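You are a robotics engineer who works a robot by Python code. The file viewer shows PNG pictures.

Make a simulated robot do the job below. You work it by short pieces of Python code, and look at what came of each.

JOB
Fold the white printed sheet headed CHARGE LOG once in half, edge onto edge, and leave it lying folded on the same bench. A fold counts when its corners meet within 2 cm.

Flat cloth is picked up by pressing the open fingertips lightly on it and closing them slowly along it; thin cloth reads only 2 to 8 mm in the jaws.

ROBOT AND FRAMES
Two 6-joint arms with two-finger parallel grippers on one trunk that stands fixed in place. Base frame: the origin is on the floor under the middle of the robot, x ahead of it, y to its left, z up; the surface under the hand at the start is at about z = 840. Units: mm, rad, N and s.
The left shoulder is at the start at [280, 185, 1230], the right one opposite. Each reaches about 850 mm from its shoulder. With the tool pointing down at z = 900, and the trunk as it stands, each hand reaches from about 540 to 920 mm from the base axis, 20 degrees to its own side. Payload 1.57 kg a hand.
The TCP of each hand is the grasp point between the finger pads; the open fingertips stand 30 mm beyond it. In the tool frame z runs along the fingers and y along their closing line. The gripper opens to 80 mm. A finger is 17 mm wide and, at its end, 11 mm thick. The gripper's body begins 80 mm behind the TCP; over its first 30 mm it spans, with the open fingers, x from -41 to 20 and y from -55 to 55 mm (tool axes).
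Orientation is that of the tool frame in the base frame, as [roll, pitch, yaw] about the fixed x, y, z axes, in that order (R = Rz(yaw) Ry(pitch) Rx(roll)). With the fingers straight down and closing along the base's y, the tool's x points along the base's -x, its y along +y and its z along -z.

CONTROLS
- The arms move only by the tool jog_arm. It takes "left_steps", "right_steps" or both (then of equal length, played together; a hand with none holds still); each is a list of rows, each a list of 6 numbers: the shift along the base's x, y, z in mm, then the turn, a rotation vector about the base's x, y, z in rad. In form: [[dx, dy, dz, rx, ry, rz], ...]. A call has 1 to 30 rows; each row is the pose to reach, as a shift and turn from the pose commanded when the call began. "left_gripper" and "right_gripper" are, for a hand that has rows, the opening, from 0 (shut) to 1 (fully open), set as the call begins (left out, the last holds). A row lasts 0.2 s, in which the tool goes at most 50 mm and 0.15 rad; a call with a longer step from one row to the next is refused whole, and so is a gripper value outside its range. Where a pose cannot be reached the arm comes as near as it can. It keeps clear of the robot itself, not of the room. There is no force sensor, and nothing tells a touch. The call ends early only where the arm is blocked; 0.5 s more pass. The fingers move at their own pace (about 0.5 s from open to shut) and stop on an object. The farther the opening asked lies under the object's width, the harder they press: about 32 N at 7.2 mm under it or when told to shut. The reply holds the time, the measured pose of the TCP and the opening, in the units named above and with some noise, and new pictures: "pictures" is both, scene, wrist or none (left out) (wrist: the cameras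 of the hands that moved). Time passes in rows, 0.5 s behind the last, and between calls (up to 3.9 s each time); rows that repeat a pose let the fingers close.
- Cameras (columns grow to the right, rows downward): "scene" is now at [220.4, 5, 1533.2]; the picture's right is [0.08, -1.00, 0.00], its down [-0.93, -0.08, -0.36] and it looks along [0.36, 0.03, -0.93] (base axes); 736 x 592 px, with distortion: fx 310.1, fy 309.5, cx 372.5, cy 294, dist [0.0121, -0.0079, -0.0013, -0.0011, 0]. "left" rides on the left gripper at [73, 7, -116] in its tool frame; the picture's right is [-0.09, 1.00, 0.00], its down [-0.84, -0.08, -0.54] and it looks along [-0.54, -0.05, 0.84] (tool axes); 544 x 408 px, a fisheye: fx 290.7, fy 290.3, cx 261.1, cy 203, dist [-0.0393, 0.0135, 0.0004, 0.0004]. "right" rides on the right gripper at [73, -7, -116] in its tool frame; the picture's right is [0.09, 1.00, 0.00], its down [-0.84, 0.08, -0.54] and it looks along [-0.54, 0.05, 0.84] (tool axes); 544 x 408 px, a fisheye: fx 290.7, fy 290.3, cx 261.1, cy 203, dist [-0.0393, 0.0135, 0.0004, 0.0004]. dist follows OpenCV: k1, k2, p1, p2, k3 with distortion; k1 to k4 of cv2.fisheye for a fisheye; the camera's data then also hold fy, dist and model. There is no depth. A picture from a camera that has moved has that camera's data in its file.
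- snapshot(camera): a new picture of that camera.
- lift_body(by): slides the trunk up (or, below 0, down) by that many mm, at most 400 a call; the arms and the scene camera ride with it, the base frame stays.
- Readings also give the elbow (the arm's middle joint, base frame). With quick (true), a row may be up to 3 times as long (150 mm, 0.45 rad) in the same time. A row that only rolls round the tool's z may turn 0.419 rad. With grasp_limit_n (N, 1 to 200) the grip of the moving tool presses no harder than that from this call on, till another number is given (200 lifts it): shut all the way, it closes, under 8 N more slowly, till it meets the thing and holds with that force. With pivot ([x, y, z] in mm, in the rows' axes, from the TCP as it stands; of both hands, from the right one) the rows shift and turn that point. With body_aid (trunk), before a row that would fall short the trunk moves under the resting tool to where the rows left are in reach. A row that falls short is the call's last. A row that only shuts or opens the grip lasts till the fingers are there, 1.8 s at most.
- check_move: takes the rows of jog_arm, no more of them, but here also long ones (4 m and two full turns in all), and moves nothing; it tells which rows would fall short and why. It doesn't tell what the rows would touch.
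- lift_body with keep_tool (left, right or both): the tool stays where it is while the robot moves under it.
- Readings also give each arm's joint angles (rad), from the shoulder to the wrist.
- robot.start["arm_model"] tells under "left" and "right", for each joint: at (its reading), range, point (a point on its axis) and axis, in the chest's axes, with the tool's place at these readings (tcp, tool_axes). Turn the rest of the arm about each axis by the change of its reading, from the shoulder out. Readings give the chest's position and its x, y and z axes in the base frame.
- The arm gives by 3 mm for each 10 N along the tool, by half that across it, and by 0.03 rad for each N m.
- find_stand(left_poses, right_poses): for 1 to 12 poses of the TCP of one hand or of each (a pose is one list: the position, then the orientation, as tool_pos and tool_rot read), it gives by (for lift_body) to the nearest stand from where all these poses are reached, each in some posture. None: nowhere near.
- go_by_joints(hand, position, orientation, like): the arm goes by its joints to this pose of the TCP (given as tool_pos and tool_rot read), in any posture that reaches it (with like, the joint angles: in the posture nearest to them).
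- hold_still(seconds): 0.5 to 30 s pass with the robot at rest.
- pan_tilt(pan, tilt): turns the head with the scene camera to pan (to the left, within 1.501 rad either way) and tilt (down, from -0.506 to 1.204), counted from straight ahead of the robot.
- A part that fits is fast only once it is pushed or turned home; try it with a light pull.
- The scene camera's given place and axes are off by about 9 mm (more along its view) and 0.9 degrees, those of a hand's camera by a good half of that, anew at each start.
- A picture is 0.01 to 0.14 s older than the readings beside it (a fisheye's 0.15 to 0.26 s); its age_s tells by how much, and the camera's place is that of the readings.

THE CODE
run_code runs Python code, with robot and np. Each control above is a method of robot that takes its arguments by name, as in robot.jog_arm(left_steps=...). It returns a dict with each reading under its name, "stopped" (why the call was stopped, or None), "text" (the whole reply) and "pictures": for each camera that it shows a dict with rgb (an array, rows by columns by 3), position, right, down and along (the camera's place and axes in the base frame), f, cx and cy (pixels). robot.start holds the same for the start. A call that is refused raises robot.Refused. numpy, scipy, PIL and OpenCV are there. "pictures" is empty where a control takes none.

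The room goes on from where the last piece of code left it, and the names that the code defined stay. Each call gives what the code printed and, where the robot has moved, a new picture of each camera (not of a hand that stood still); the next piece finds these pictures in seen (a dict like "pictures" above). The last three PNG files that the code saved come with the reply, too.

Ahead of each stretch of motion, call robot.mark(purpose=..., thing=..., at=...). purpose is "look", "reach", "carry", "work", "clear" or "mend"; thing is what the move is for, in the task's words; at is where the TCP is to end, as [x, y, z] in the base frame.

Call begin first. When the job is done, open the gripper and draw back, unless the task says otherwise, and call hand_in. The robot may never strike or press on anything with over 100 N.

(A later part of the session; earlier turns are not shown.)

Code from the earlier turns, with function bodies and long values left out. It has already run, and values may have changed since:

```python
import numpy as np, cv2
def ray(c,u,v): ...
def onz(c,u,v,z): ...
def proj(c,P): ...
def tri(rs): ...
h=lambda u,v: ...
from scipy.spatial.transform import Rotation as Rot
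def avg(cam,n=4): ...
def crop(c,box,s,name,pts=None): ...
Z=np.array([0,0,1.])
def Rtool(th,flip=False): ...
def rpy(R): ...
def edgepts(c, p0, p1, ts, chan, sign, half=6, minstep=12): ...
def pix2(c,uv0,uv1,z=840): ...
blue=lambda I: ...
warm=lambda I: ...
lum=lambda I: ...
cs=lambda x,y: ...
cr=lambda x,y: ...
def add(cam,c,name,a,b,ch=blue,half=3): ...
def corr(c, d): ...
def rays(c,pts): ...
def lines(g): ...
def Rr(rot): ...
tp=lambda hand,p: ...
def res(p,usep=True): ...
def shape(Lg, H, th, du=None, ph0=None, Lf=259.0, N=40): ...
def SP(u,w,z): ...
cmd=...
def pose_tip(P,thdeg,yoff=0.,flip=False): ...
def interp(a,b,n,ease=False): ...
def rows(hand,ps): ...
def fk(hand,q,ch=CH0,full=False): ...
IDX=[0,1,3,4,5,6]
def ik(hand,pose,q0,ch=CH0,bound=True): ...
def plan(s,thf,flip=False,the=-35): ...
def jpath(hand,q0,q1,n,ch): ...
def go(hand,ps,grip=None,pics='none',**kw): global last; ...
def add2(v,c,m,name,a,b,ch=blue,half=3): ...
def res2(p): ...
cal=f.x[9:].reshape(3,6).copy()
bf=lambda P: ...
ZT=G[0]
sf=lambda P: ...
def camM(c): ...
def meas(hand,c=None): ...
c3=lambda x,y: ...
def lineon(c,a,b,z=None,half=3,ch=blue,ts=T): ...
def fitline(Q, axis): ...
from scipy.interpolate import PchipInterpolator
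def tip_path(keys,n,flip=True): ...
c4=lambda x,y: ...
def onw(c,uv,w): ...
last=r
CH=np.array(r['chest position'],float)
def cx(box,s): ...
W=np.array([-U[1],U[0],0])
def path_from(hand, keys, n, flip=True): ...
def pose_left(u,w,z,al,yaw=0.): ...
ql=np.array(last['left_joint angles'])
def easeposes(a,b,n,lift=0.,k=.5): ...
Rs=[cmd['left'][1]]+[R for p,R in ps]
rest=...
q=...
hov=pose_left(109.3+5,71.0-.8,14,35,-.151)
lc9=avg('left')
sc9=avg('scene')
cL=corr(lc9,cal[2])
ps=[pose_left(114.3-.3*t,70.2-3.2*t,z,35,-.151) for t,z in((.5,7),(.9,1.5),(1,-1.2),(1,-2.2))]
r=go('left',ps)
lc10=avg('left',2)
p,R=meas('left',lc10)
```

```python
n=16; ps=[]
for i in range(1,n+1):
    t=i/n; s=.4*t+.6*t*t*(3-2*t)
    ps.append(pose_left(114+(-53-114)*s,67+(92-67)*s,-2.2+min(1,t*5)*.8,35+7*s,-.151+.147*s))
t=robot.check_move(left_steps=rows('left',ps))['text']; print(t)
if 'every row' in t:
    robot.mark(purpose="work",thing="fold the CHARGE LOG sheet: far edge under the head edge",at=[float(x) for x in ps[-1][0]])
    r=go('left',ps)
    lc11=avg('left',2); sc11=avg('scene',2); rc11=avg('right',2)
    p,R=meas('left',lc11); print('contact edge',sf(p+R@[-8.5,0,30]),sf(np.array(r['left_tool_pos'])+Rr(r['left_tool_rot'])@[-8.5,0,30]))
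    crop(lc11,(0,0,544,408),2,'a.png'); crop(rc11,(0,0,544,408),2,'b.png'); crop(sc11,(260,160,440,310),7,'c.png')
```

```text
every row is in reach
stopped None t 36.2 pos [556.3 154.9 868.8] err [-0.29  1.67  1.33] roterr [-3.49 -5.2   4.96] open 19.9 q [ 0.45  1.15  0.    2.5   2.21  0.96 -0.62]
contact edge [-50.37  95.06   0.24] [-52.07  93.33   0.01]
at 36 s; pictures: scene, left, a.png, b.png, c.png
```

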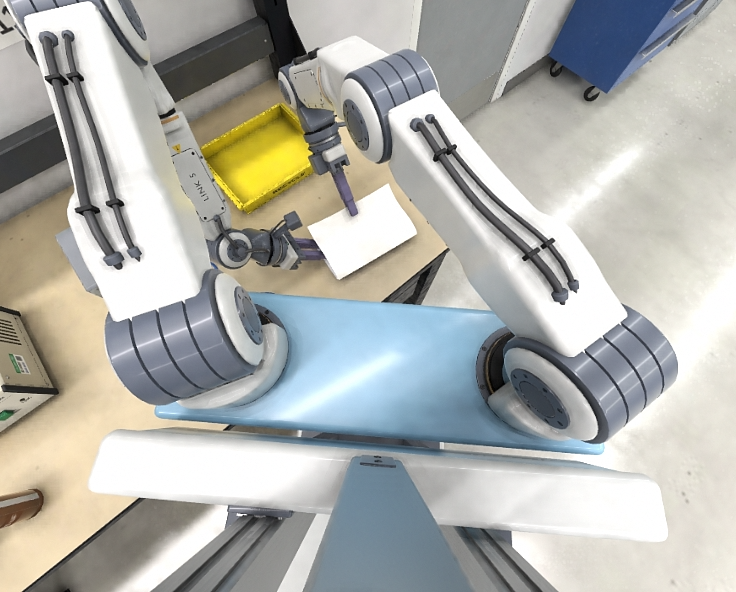

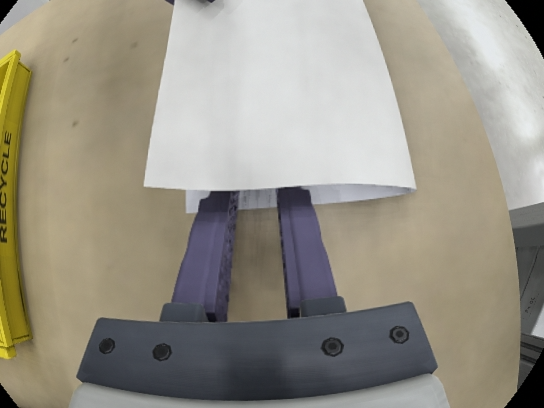

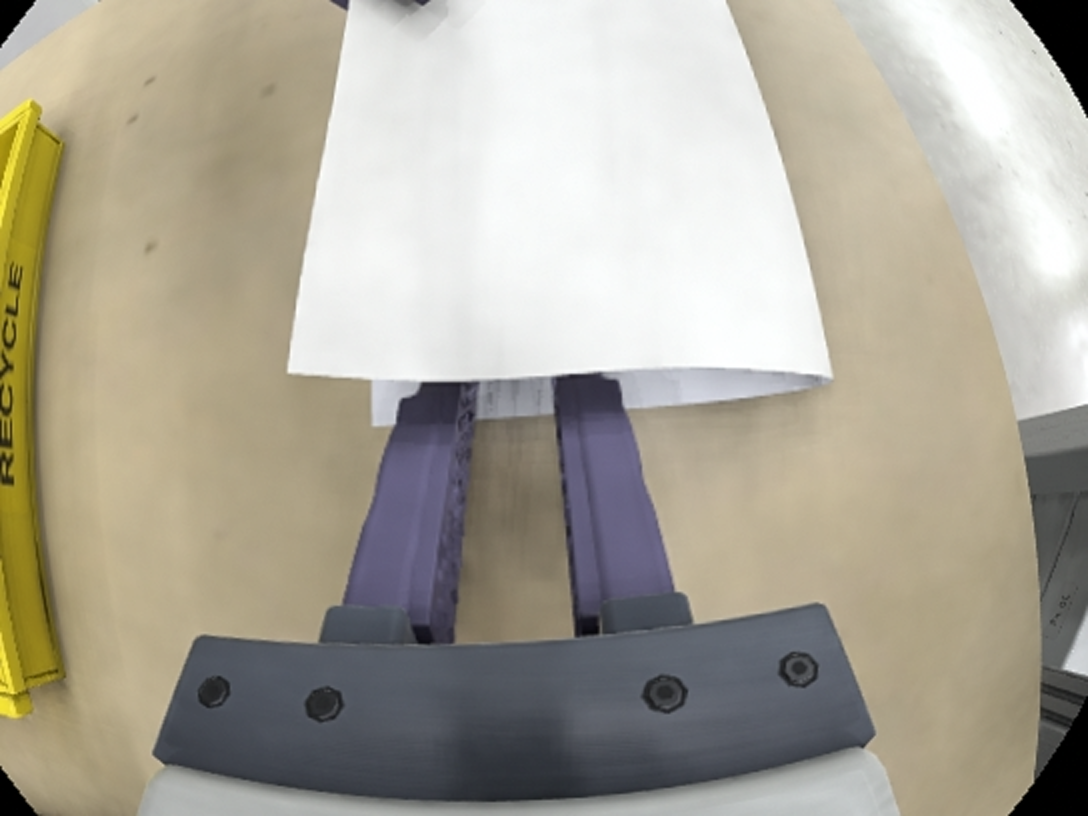

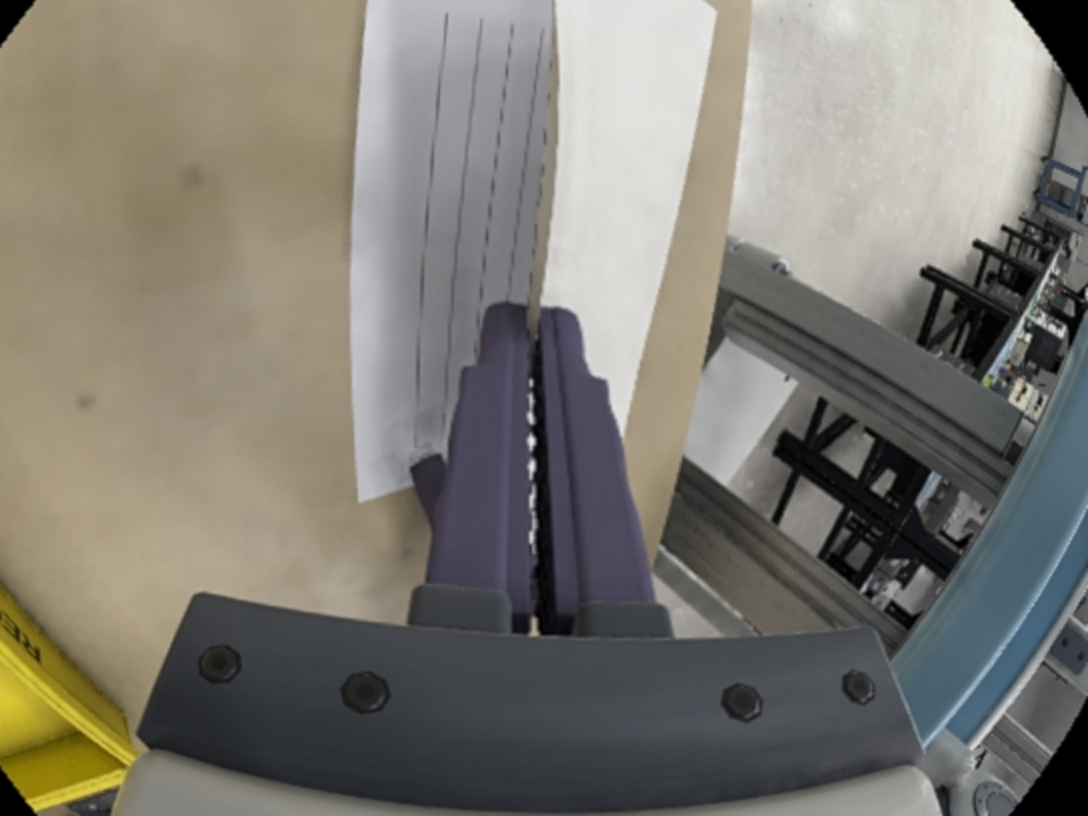

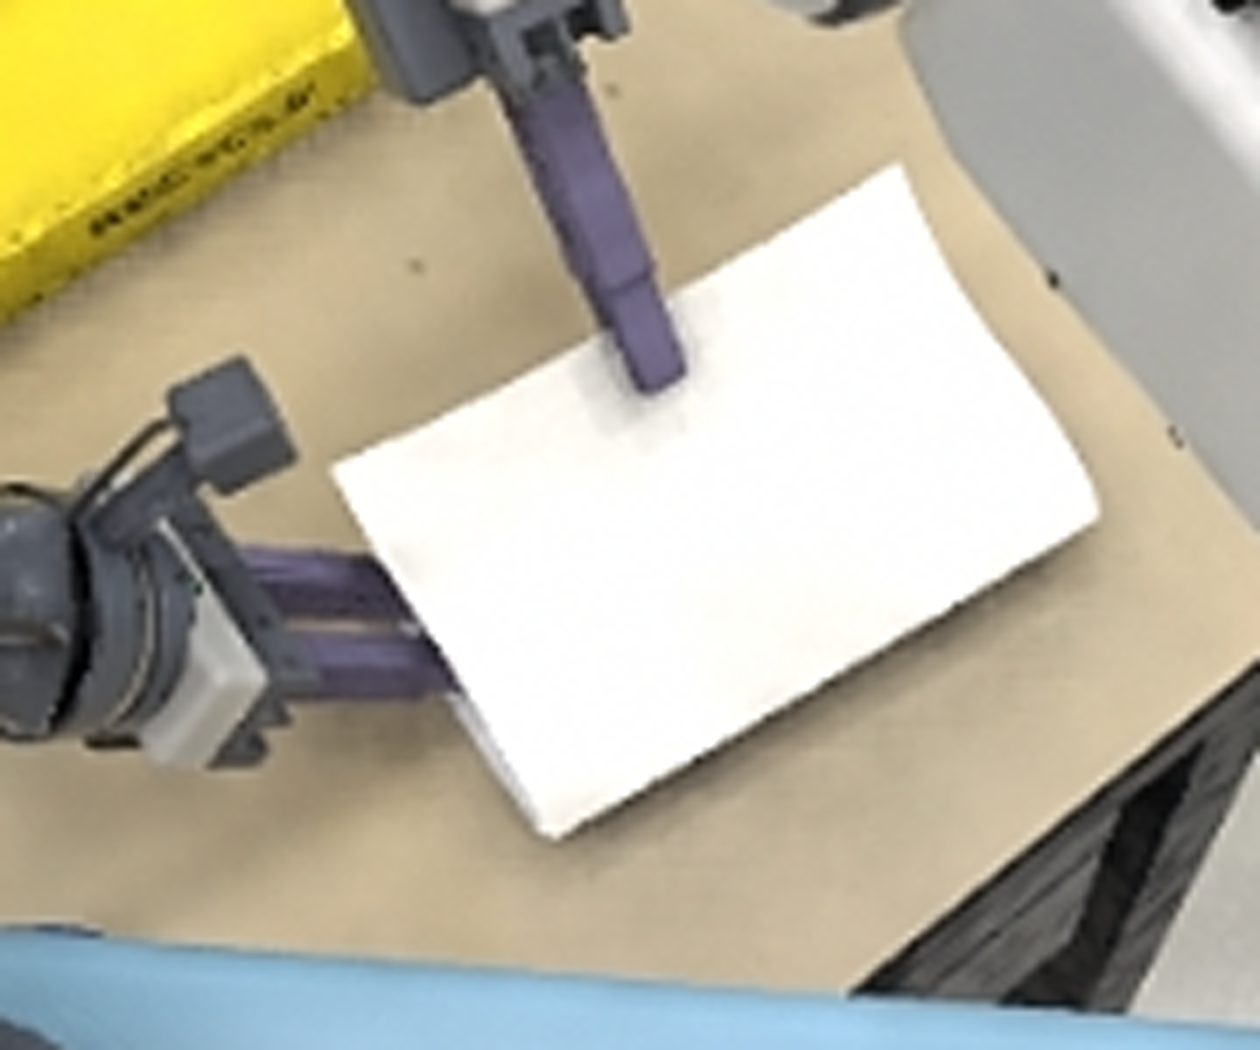

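```python
cS,cR,cL=corr(sc11,cal[0]),corr(rc11,cal[1]),corr(lc11,cal[2]); a_=cx((260,160),7)
with np.printoptions(precision=3):
  print('far R',fitline(lineon(cR,h(367,6),h(359,501)),0),'left L',fitline(lineon(cL,h(375,427),h(700,404),ts=np.array([.02,.04,.32,.36,.4,.44,.48,.52,.82,.86,.9,.95])),1))
print('C',sf(onz(cR,*h(359,501),ZT)),sf(onz(cL,*h(372,427),ZT)))
p,R=meas('right',rc11); tp_=p+R@[0,0,30]; print('tips',sf(tp_))
Bt,e=tri([ray(cS,*a_(331,466)),ray(cL,*h(287,373))]); print('B',sf(Bt),e,'tool',R.T@(Bt-tp_))
o,d=ray(cS,*a_(900,162)); Pn=o+np.linspace(500,800,3001)[:,None]*d; dist=np.linalg.norm(Pn-Bt,axis=1)
for k in np.where(np.diff(np.sign(dist-215.5)))[0]: print('A',sf(Pn[k]),'tool',R.T@(Pn[k]-tp_))
print('loop left',onw(cL,h(832,379),106),'loop right',sf(tri([ray(cS,*a_(1099,515)),ray(cR,*h(716,10))])[0]))
print('left profile',[onw(cL,h(*p),106)[[0,2]].round().tolist() for p in [(287,373),(450,381),(560,376),(680,367),(780,371),(832,379),(780,394),(700,404)]])
print('right profile',[onw(cS,a_(*p),-110)[[0,2]].round().tolist() for p in [(900,162),(930,232),(965,297),(1010,356),(1055,412),(1088,465),(1099,515)]])
```

```text
far R (array([ 0.03 , -6.896]), np.float64(0.16361206115018045)) left L (array([ -0.016, 106.522]), np.float64(0.060917393509626994))
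C [ -4.46 101.88   0.  ] [ -6.27 106.82   0.  ]
tips [-34.53  -0.05  65.99]
B [ -9.46 103.81  65.48] [1.7, 1.7] tool [-103.84  -20.77  -14.2 ]
A [-94.79 -47.97 192.49] tool [ 48.04 122.16 -68.56]
A [ -15.63 -111.49   71.4 ] tool [111.46 -12.34 -15.17]
loop left [-142.96  106.      8.81] loop right [-141.26 -110.16   25.68]
left profile [[-12.0, 68.0], [-39.0, 48.0], [-62.0, 43.0], [-88.0, 42.0], [-118.0, 28.0], [-143.0, 9.0], [-133.0, -11.0], [-107.0, -17.0]]
right profile [[-17.0, 74.0], [-36.0, 59.0], [-58.0, 48.0], [-84.0, 45.0], [-109.0, 44.0], [-129.0, 38.0], [-139.0, 21.0]]
at 36 s; pictures: none, as the robot has not moved
```

```python
ps=path_from('right',[(-34,1.2,35,-36),(-33,2,3.2,-37)],9)
ps[-2]=pose_tip(SP(-33,2,6.5),-37,0,True)
t=robot.check_move(right_steps=rows('right',ps))['text']; print(t,[sf(p+R@[0,0,30])[2].round(1) for p,R in ps])
if 'every row' in t:
    robot.mark(purpose="work",thing="fold the CHARGE LOG sheet: head edge down onto the far edge",at=[float(x) for x in ps[-1][0]])
    r=go('right',ps)
    lc12=avg('left',2); sc12=avg('scene',2); rc12=avg('right',2)
    p,R=meas('right',rc12); print('tips',sf(p+R@[0,0,30]))
    crop(lc12,(0,0,544,408),2,'a.png'); crop(rc12,(0,0,544,408),2,'b.png'); crop(sc12,(260,160,440,310),7,'c.png')
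```

```text
every row is in reach [np.float64(60.5), np.float64(54.3), np.float64(46.7), np.float64(38.4), np.float64(29.9), np.float64(21.5), np.float64(14.0), np.float64(6.5), np.float64(3.2)]
stopped None t 38.4 pos [650.5  94.9 873.1] err [-0.34 -0.65  5.05] roterr [-7.51  7.86  0.22] open 1.5 q [-0.65  1.61  0.    0.44 -0.01  1.75 -1.59]
tips [-31.81   3.11  11.61]
at 38 s; pictures: scene, right, a.png, b.png, c.png
```

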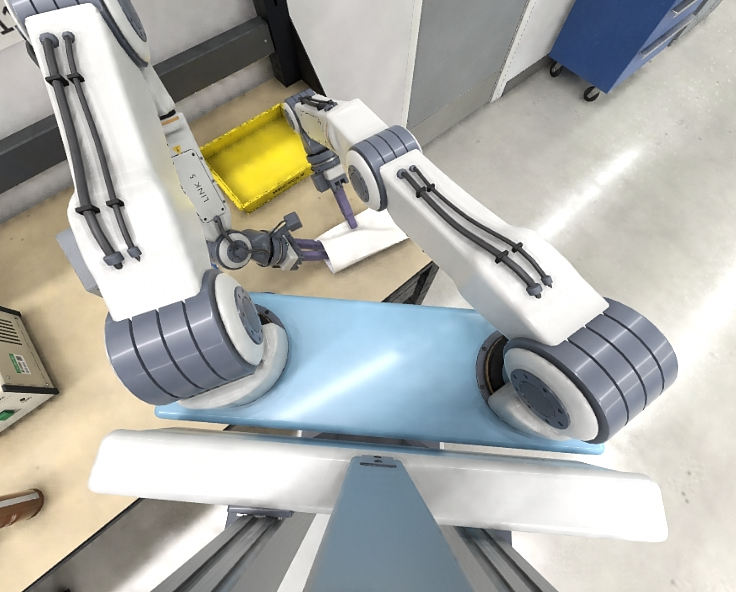

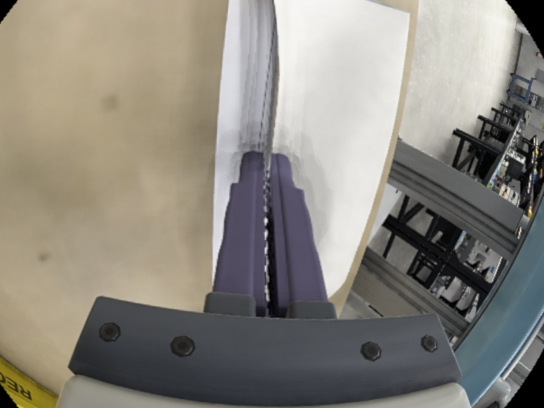

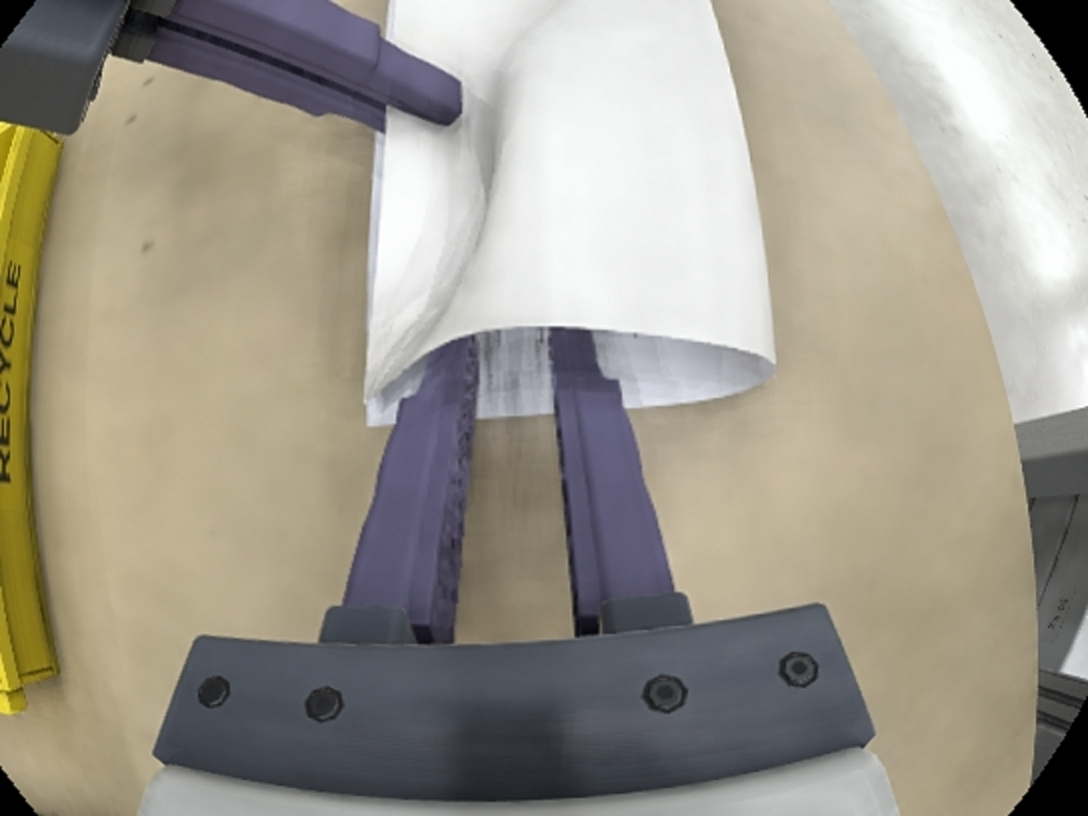

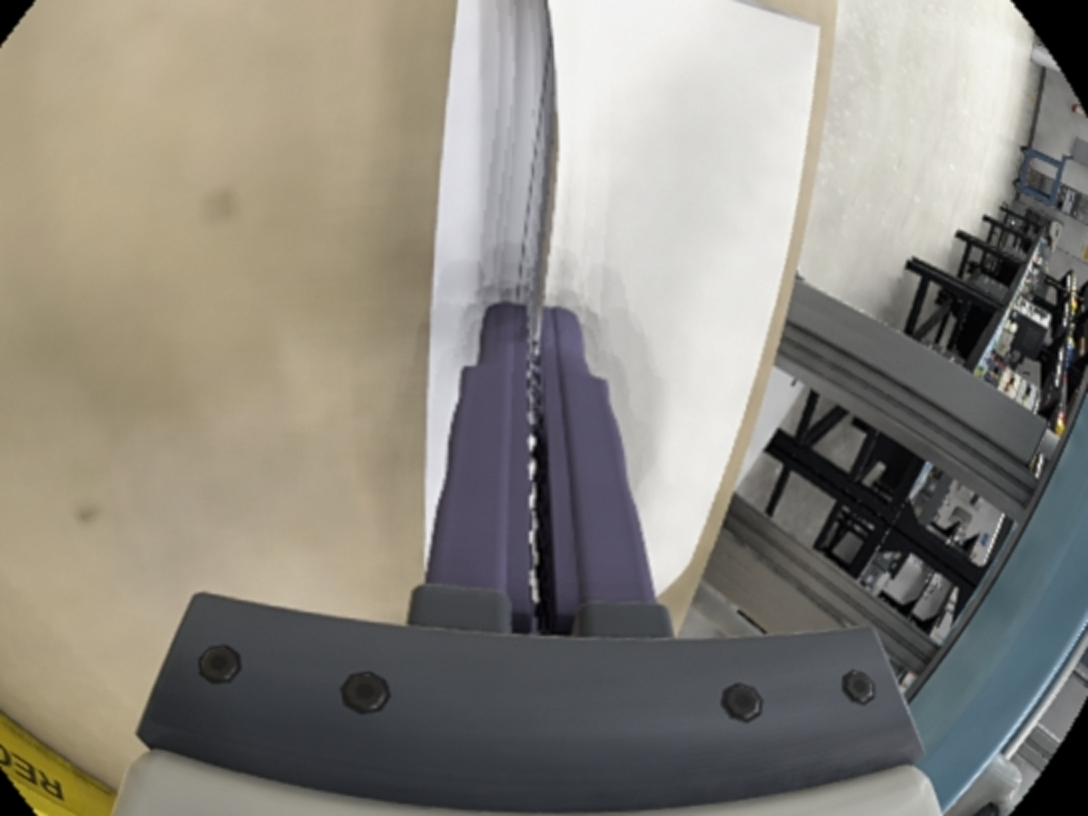

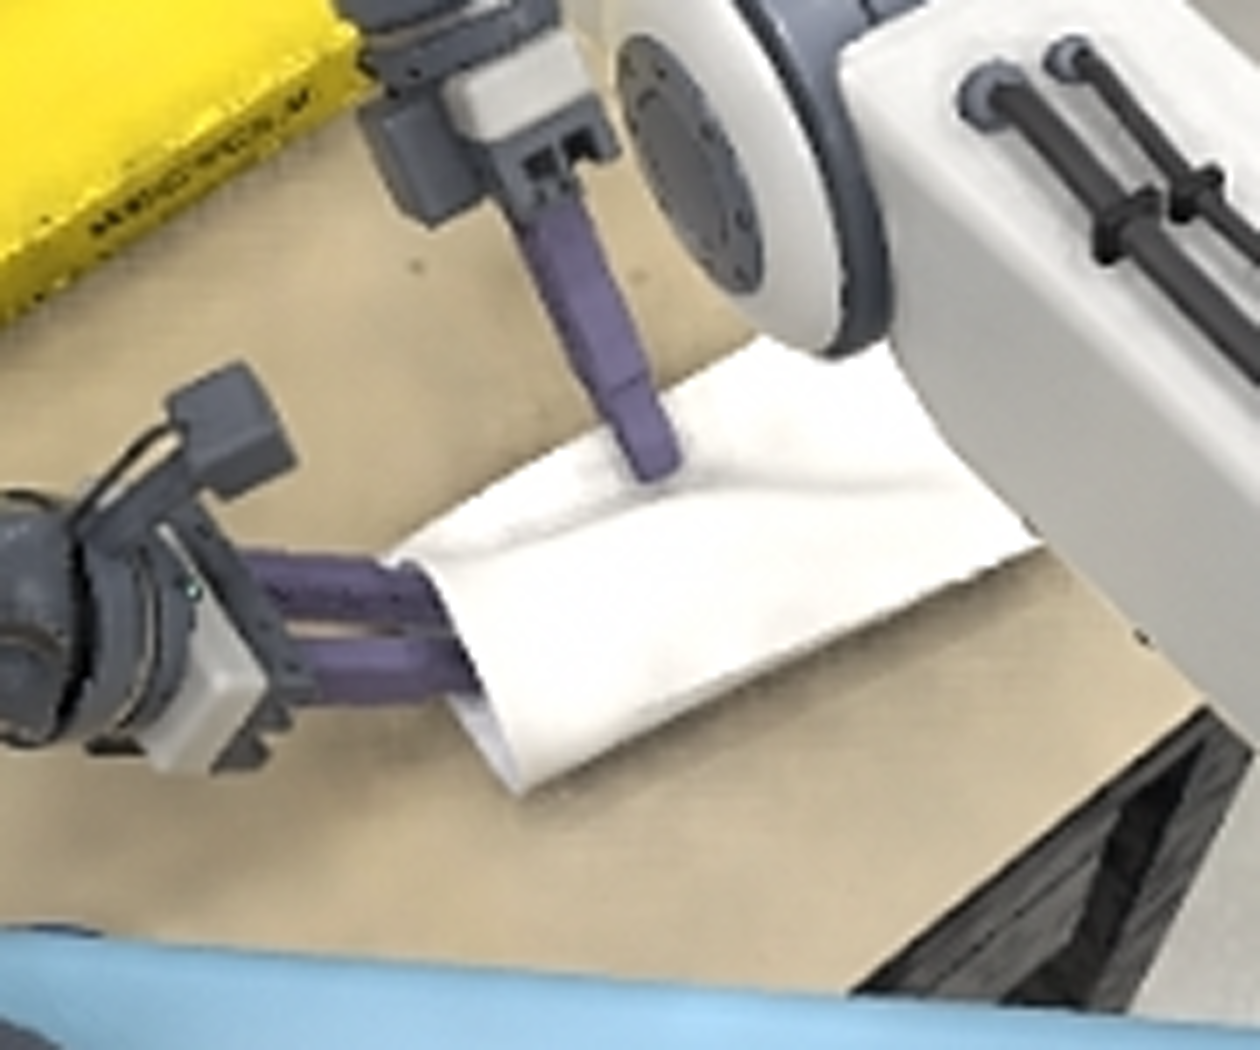

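```python
def left_path(keys,n):
    K=np.array(keys,float); d=np.r_[0,np.cumsum(np.sqrt((np.diff(K[:,:3],axis=0)**2).sum(1)+(2*np.diff(K[:,3]))**2))]
    F=PchipInterpolator(d/d[-1],K); out=[]
    for i in range(1,n+1):
        t=i/n; out.append(pose_left(*F(.5*t+.5*t*t*(3-2*t))))
    return out
keys=[(-53,92,-1.4,42,-.004),(-52.5,93.5,4,42,-.004),(-48,110,9,39,0),(-42,128,17,33,0),(-38,133,38,28,0)]
ps=left_path(keys,8)
q=np.array(last['left_joint angles'])
for p in ps:
    q,e=ik('left',p,q,CH); print(q[IDX],round(e,1))
t=robot.check_move(left_steps=rows('left',ps))['text']; print(t)
if 'every row' in t:
    robot.mark(purpose="clear",thing="left fingers out from between the halves of the sheet",at=[float(x) for x in ps[-1][0]])
    r=go('left',ps)
    lc13=avg('left',2); sc13=avg('scene',2); rc13=avg('right',2)
    crop(lc13,(0,0,544,408),2,'a.png'); crop(rc13,(0,0,544,408),2,'b.png'); crop(sc13,(260,160,440,310),7,'c.png')
```

```text
[ 0.45  1.13  2.51  2.21  0.95 -0.61] 0.0
[ 0.47  1.11  2.52  2.2   0.92 -0.62] 0.0
[ 0.48  1.07  2.54  2.21  0.87 -0.62] 0.0
[ 0.48  1.03  2.55  2.22  0.82 -0.61] 0.0
[ 0.47  0.98  2.56  2.24  0.75 -0.59] 0.0
[ 0.45  0.93  2.57  2.24  0.7  -0.55] 1.2
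[ 0.43  0.88  2.57  2.22  0.64 -0.49] 3.4
[ 0.41  0.84  2.57  2.2   0.6  -0.44] 4.8
left hand would fall short: row 7, 8 (row 7: joint 3 at its end (1 is at the shoulder); short by 10.0 mm and 0.035 rad; the last pose is in reach with the trunk moved by 50.0 mm; with body_aid the robot looks for a place from which the rows are in reach)
at 38 s; pictures: scene
```

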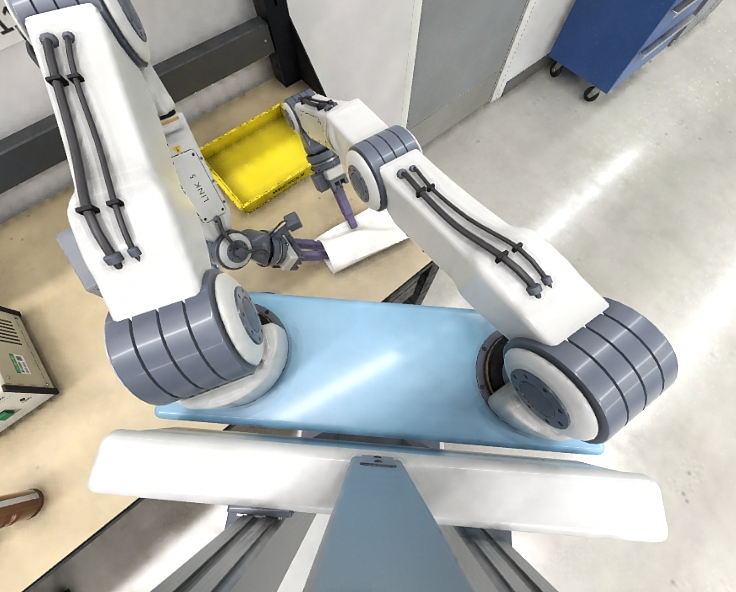

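```python
keys=[(-53,92,-1.4,42,-.004),(-52.5,93.5,4,42,-.004),(-48,110,8,41,-.04),(-42,128,15,38,-.12),(-36,134,36,35,-.22)]
ps=left_path(keys,8)
t=robot.check_move(left_steps=rows('left',ps))['text']; print(t)
if 'every row' in t:
    robot.mark(purpose="clear",thing="left fingers out from between the halves of the sheet",at=[float(x) for x in ps[-1][0]])
    r=go('left',ps)
    lc13=avg('left',2); sc13=avg('scene',2); rc13=avg('right',2)
    crop(lc13,(0,0,544,408),2,'a.png'); crop(rc13,(0,0,544,408),2,'b.png'); crop(sc13,(260,160,440,310),7,'c.png')
```

```text
every row is in reach
stopped None t 40.5 pos [546.2 196.2 904.9] err [-1.66  1.09 -1.44] roterr [ 3.5  -0.67 -0.29] open 19.9 q [ 0.54  0.9   0.    2.48  1.82  0.63 -0.41]
at 41 s; pictures: scene, left, a.png, b.png, c.png
```

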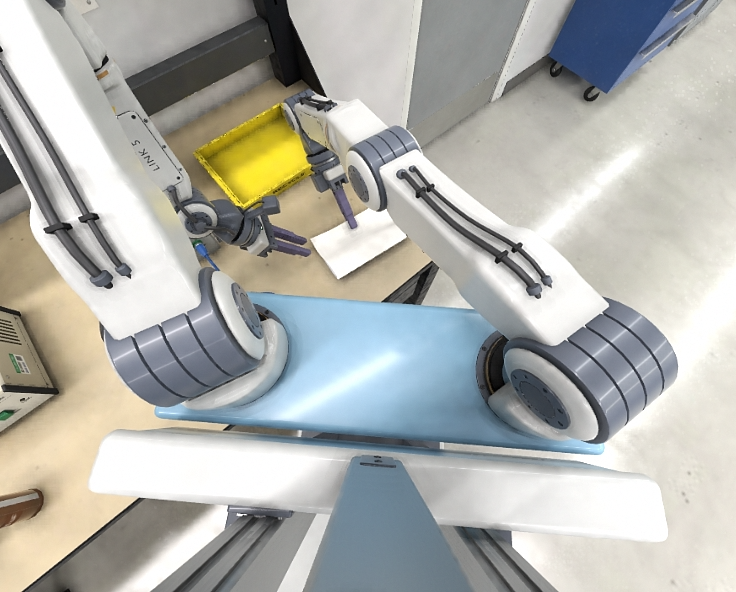

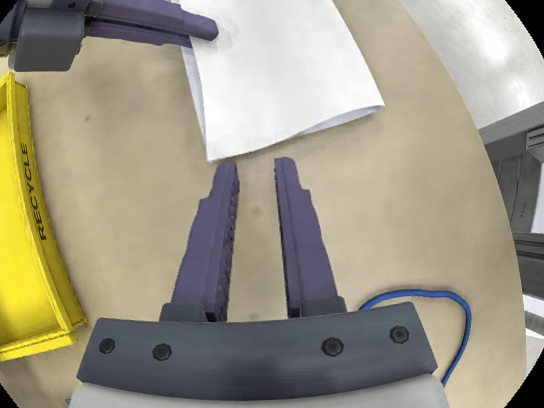

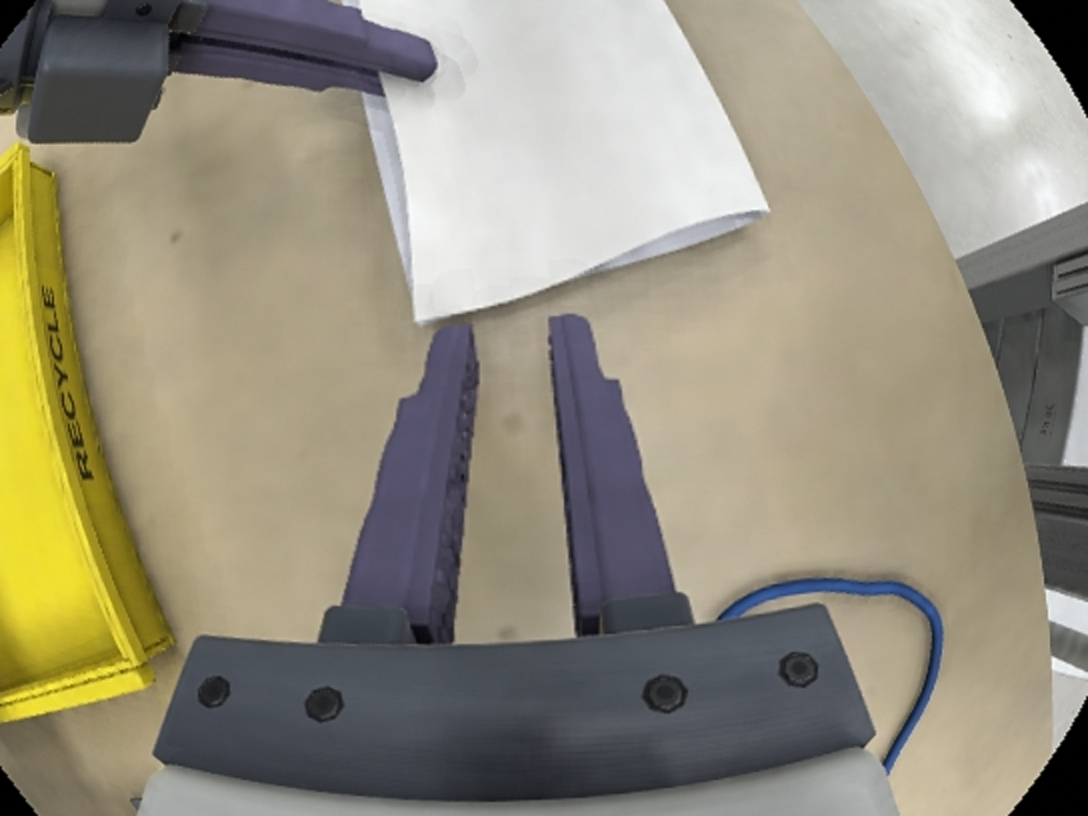

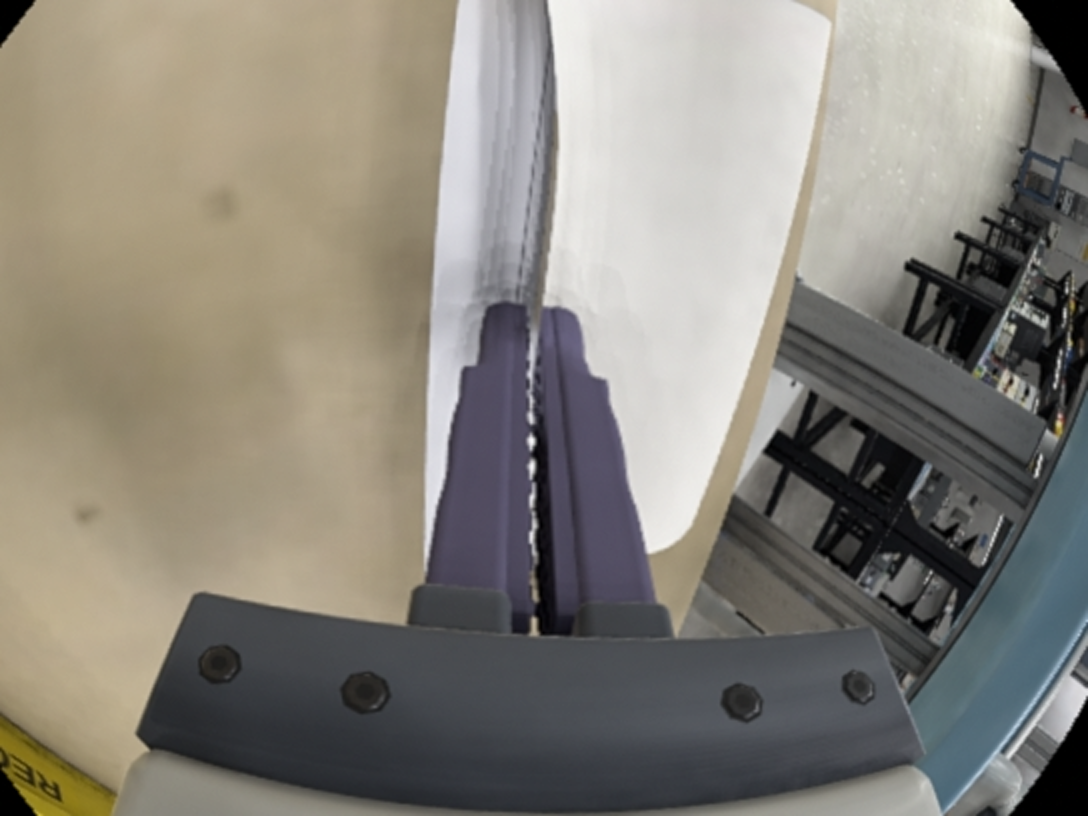

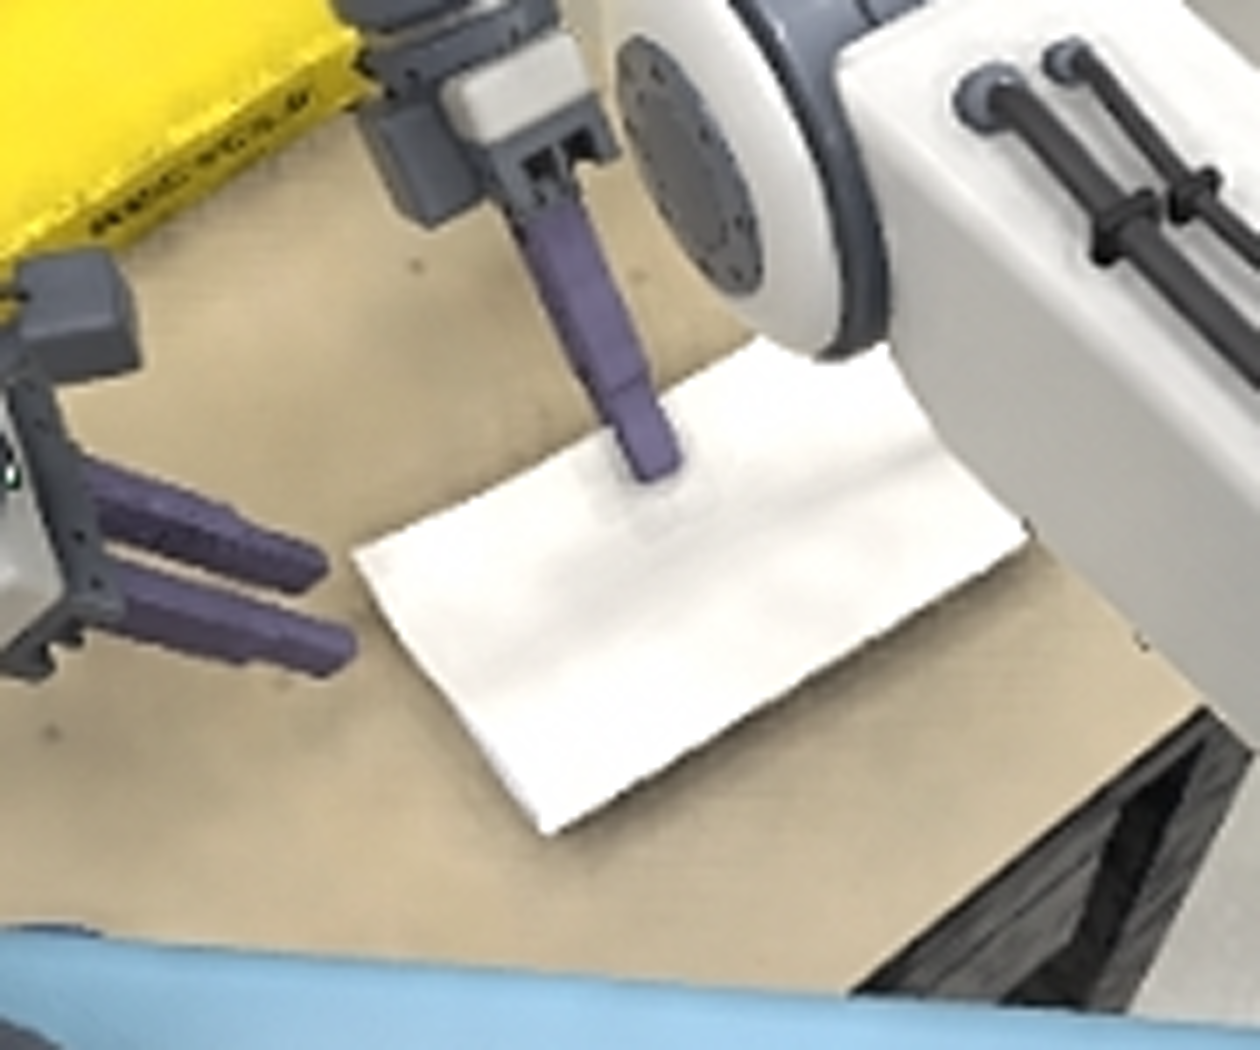

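```python
cS,cR,cL=corr(sc13,cal[0]),corr(rc13,cal[1]),corr(lc13,cal[2])
crop(lc13,(170,60,400,180),6,'a.png')
print('B',[sf(x) if i==0 else x for i,x in enumerate(tri([ray(cS,*a_(350,551)),ray(cL,*h(416,320))]))])
print('C?',sf(onz(cL,*h(420,325),ZT)))
print('left profile',[onw(cL,h(*p),107)[[0,2]].round().tolist() for p in [(416,320),(480,309),(540,291),(600,266),(660,236),(720,217),(770,212),(740,228),(660,256)]])
print('far R',fitline(lineon(cR,h(458,6),h(427,540)),0))
ql=np.array(last['left_joint angles'])
for al,yw in((35,-.1),(30,-.1),(30,0)):
  for p in [pose_left(-42,90,42,al,yw),pose_left(-48,55,25,al,yw),pose_left(-50,52,0,al,yw)]:
    q,e=ik('left',p,ql,CH); pts=fk('left',q,CH,True)[2]; print(al,yw,q[IDX],round(e,1),'cam',sf(p[0]+p[1]@[73,7,-116]).round(),'wr',sf(pts[5]).round(),'elb',sf(pts[3]).round())
print([sf(x).round() for x in fk('right',np.array(last['right_joint angles']),CH,True)[2]])
```

```text
B [array([ -6.82, 106.7 ,  13.73]), [0.9, 0.9]]
C? [ -5.49 106.45   0.  ]
left profile [[-7.0, 11.0], [-28.0, -4.0], [-50.0, -6.0], [-73.0, 4.0], [-93.0, 21.0], [-114.0, 25.0], [-137.0, 16.0], [-129.0, 3.0], [-98.0, -7.0]]
far R (array([ 0.01, -8.33]), np.float64(0.6995725639227732))
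35 -0.1 [ 0.35  0.88  2.53  2.11  0.71 -0.4 ] 0.0 cam [-47. 108. 208.] wr [-28. 229. 256.] elb [ 11. 216. 546.]
35 -0.1 [ 0.2   0.94  2.47  2.23  0.75 -0.38] 0.0 cam [-53.  73. 191.] wr [-34. 194. 239.] elb [  5. 174. 529.]
35 -0.1 [ 0.19  1.03  2.43  2.29  0.78 -0.43] 0.0 cam [-55.  70. 166.] wr [-36. 191. 214.] elb [ 16. 163. 501.]
30 -0.1 [ 0.27  0.83  2.53  2.17  0.62 -0.36] 0.0 cam [-49.  93. 209.] wr [-30. 210. 267.] elb [ -5. 199. 559.]
30 -0.1 [ 0.13  0.89  2.47  2.29  0.64 -0.33] 0.0 cam [-55.  58. 192.] wr [-36. 175. 250.] elb [-12. 160. 542.]
30 -0.1 [ 0.12  0.99  2.43  2.35  0.68 -0.39] 0.0 cam [-57.  55. 167.] wr [-38. 172. 225.] elb [ -0. 148. 515.]
30 0 [ 0.25  0.83  2.56  2.31  0.67 -0.38] 0.0 cam [-49.  92. 209.] wr [-42. 210. 267.] elb [ -6. 194. 558.]
30 0 [ 0.11  0.9   2.5   2.42  0.69 -0.34] 0.0 cam [-55.  57. 192.] wr [-48. 175. 250.] elb [-14. 154. 541.]
30 0 [ 0.09  0.99  2.46  2.47  0.74 -0.39] 0.0 cam [-57.  54. 167.] wr [-50. 172. 225.] elb [ -3. 142. 513.]
[array([-480.,   13.,  264.]), array([-480.,   13.,  364.]), array([-382.,   11.,  359.]), array([-153.,    7.,  314.]), array([-54.,   6., 302.]), array([121.,   3., 210.]), array([ 79.,   3., 155.])]
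at 41 s; pictures: a.png
```

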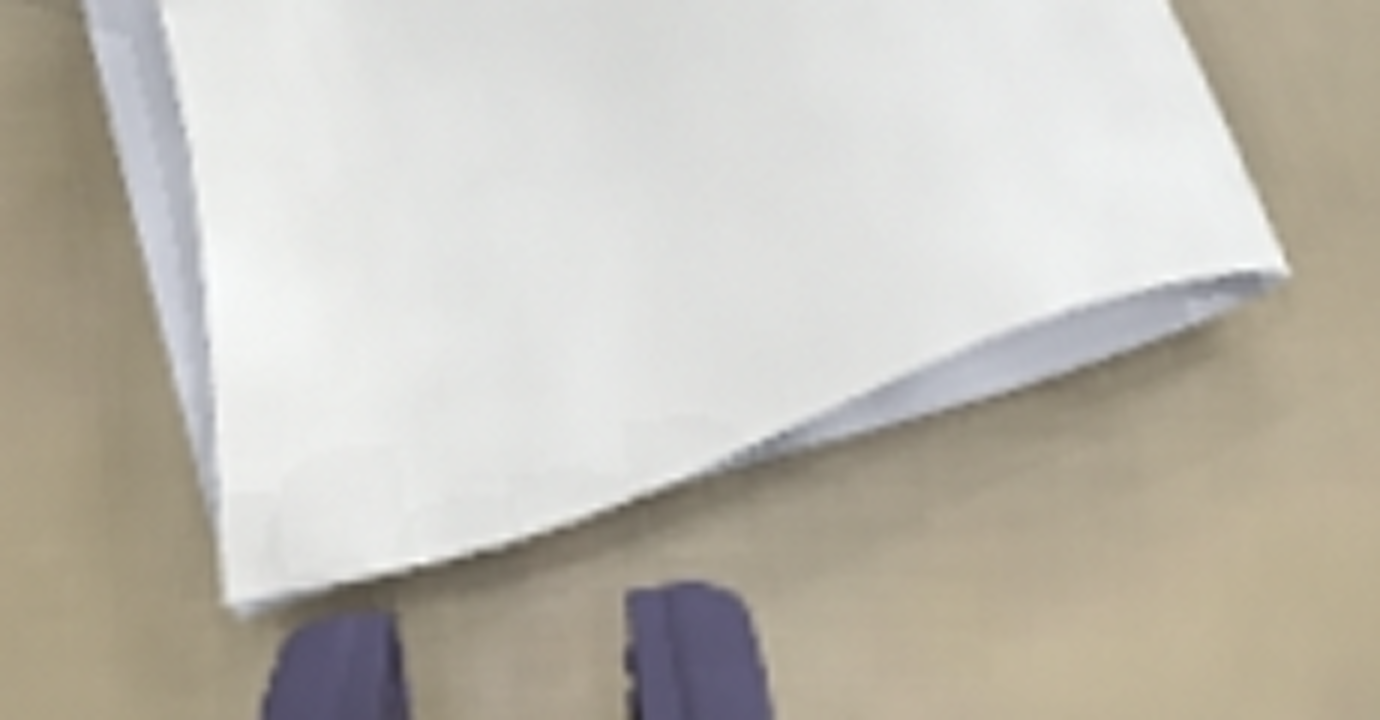

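```python
keys=[(-36,134,36,35,-.22),(-43,96,32,35,-.17),(-49.5,64,15,35,-.11),(-51,58,-0.8,35,-.1)]
ps=left_path(keys,10)
t=robot.check_move(left_steps=rows('left',ps))['text']; print(t)
if 'every row' in t:
    robot.mark(purpose="work",thing="hold both halves of the CHARGE LOG sheet down",at=[float(x) for x in ps[-1][0]])
    r=go('left',ps)
    lc14=avg('left',2); sc14=avg('scene',2)
    crop(lc14,(0,0,544,408),2,'a.png'); crop(sc14,(260,160,440,310),7,'c.png')
```

```text
every row is in reach
stopped None t 43.3 pos [580.4 127.5 875.8] err [-1.86  1.86  6.26] roterr [  2.53 -13.51   3.2 ] open 19.8 q [ 0.22  1.03  0.    2.46  2.29  0.8  -0.48]
time: 43.3
left_tool_pos: [580.4, 127.5, 875.8]
left_tool_rot: [-3.126, -0.616, -1.006]
left_opening: 19.8
left_joint angles: [0.22, 1.028, 0.0, 2.463, 2.295, 0.801, -0.478]
left_elbow: [570.8, 251.6, 1343.5]
right_tool_pos: [650.4, 95.0, 872.6]
right_tool_rot: [2.486, -0.012, -0.9]
right_opening: 4.0
right_joint angles: [-0.654, 1.62, 0.0, 0.431, -0.017, 1.747, -1.58]
right_elbow: [538.9, 17.5, 1151.7]
left joints allow a turn about the tool's z of: [2.443, -3.491]
trunk travel left (down, up): [-800.0, 190.0]
chest position: [279.1, 0.1, 1205.3]
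chest axes: [[1.0, 0.0001, 0.0009], [-0.0001, 1.0, -0.0001], [-0.0009, 0.0001, 1.0]]
head pan, tilt: [0.084, 1.201]
at 43 s; pictures: scene, left, a.png, c.png
```

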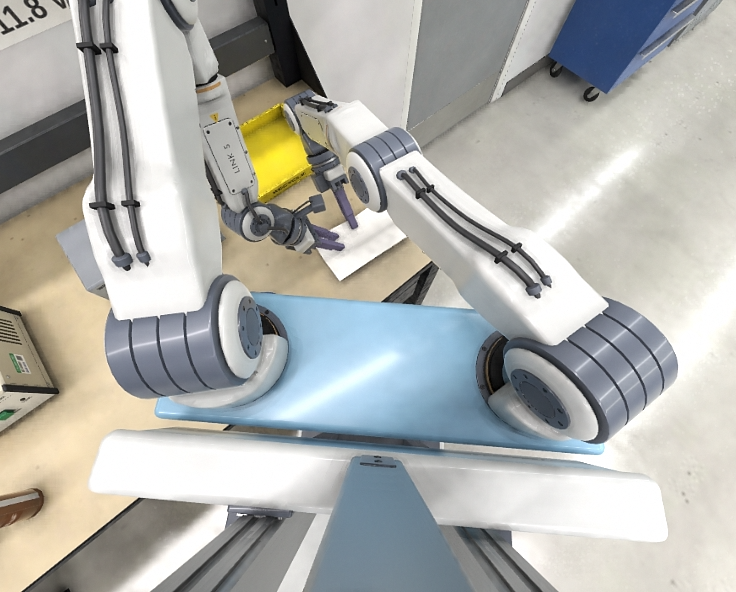

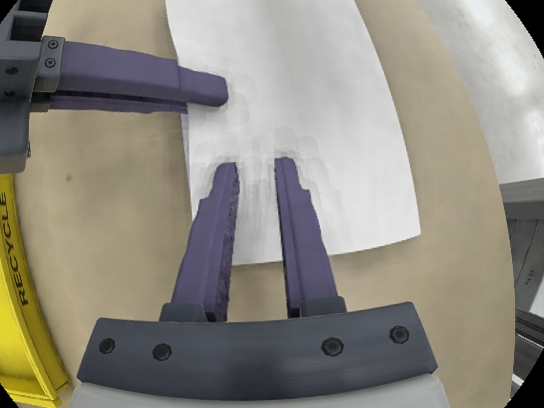

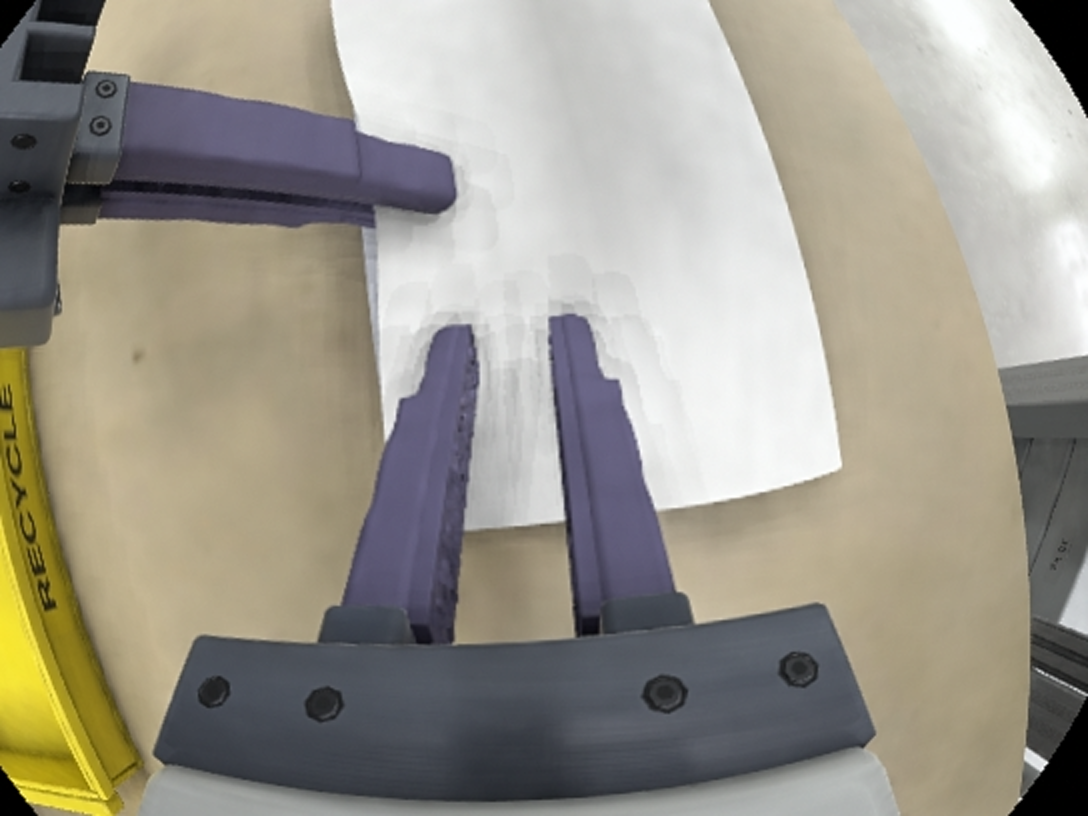

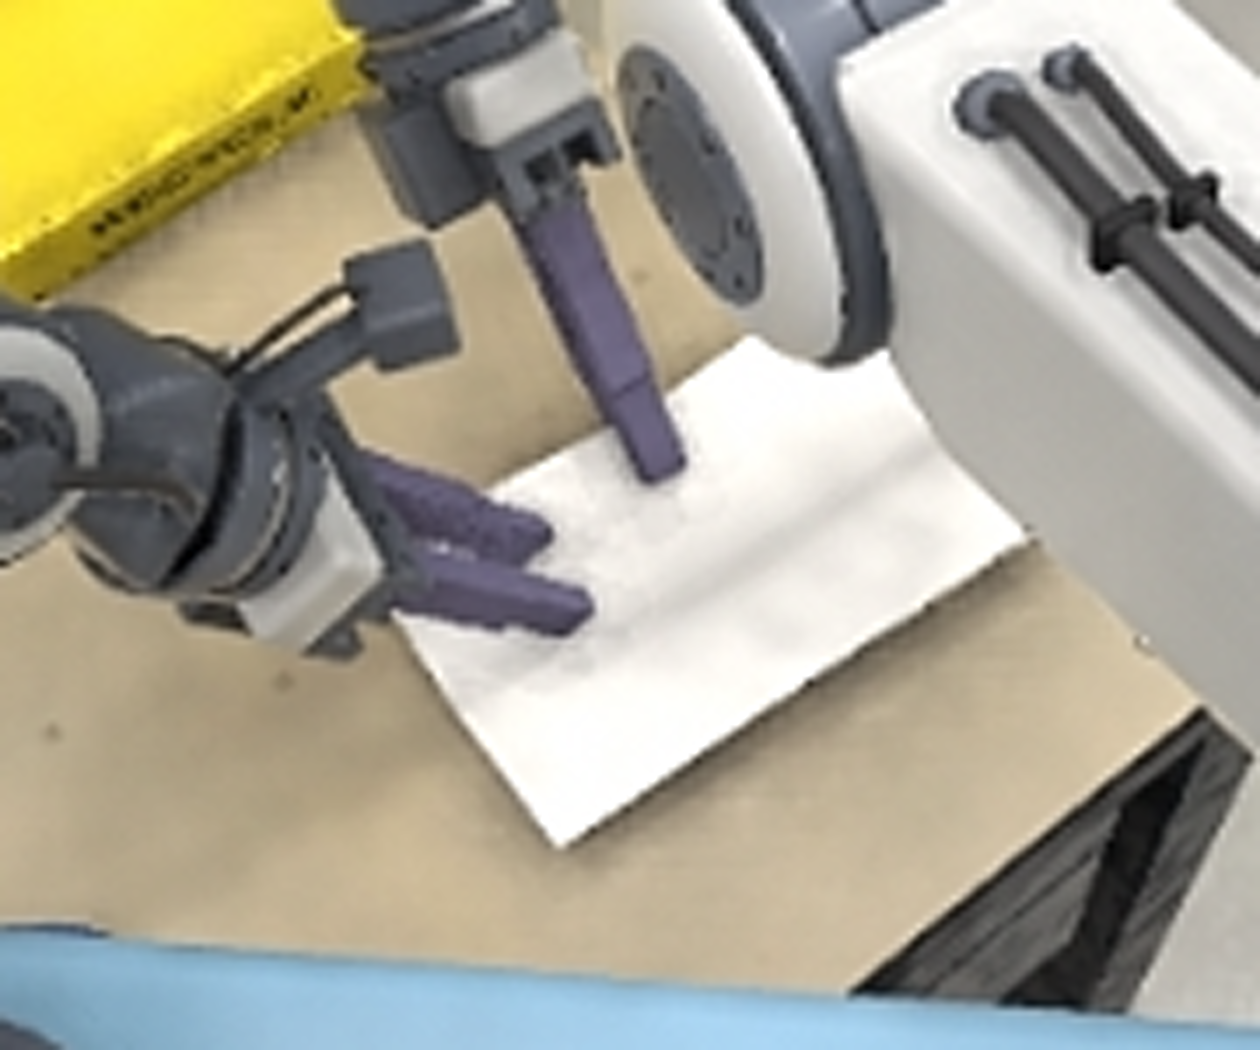

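```python
def go2(pl,pr,**kw):
    global last
    r=robot.jog_arm(left_steps=rows('left',pl),right_steps=rows('right',pr),**kw); last=r
    for hand,ps in(('left',pl),('right',pr)):
        print(hand,r['stopped'],'err',np.array(r[hand+'_tool_pos'])-ps[-1][0],'open',r[hand+'_opening']); cmd[hand]=ps[-1]
    return r
robot.mark(purpose="clear",thing="head edge of the CHARGE LOG sheet",at=[float(x) for x in pose_tip(SP(-10,2,42),-37,0,True)[0]])
r=go2([pose_left(-51,58,0.5,35,-.1),pose_left(-51,58,1.7,35,-.1)],[pose_tip(SP(-33,2,7.5),-37,0,True),pose_tip(SP(-33,2,11.5),-37,0,True)])
ps=[pose_tip(SP(-33+23*t,2,11.5+30.5*t),-37+2*t,0,True) for t in (.1,.35,.65,.9,1)]
t=robot.check_move(right_steps=rows('right',ps))['text']; print(t)
if 'every row' in t:
    r=go('right',ps,grip=0.14)
    lc15=avg('left',2); sc15=avg('scene',2); rc15=avg('right',2)
    crop(lc15,(0,0,544,408),2,'a.png'); crop(rc15,(0,0,544,408),2,'b.png'); crop(sc15,(260,160,440,310),7,'c.png')
```

```text
left None err [-1.96  1.96  4.76] open 19.8
right None err [-0.04 -0.95 -3.25] open 3.5
right hand would fall short: row 5 (row 5: the arm is stretched; short by 4.0 mm and 0.0 rad; the last pose is in reach with the trunk moved by -50.0 mm; with body_aid the robot looks for a place from which the rows are in reach)
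at 44 s; pictures: scene
```

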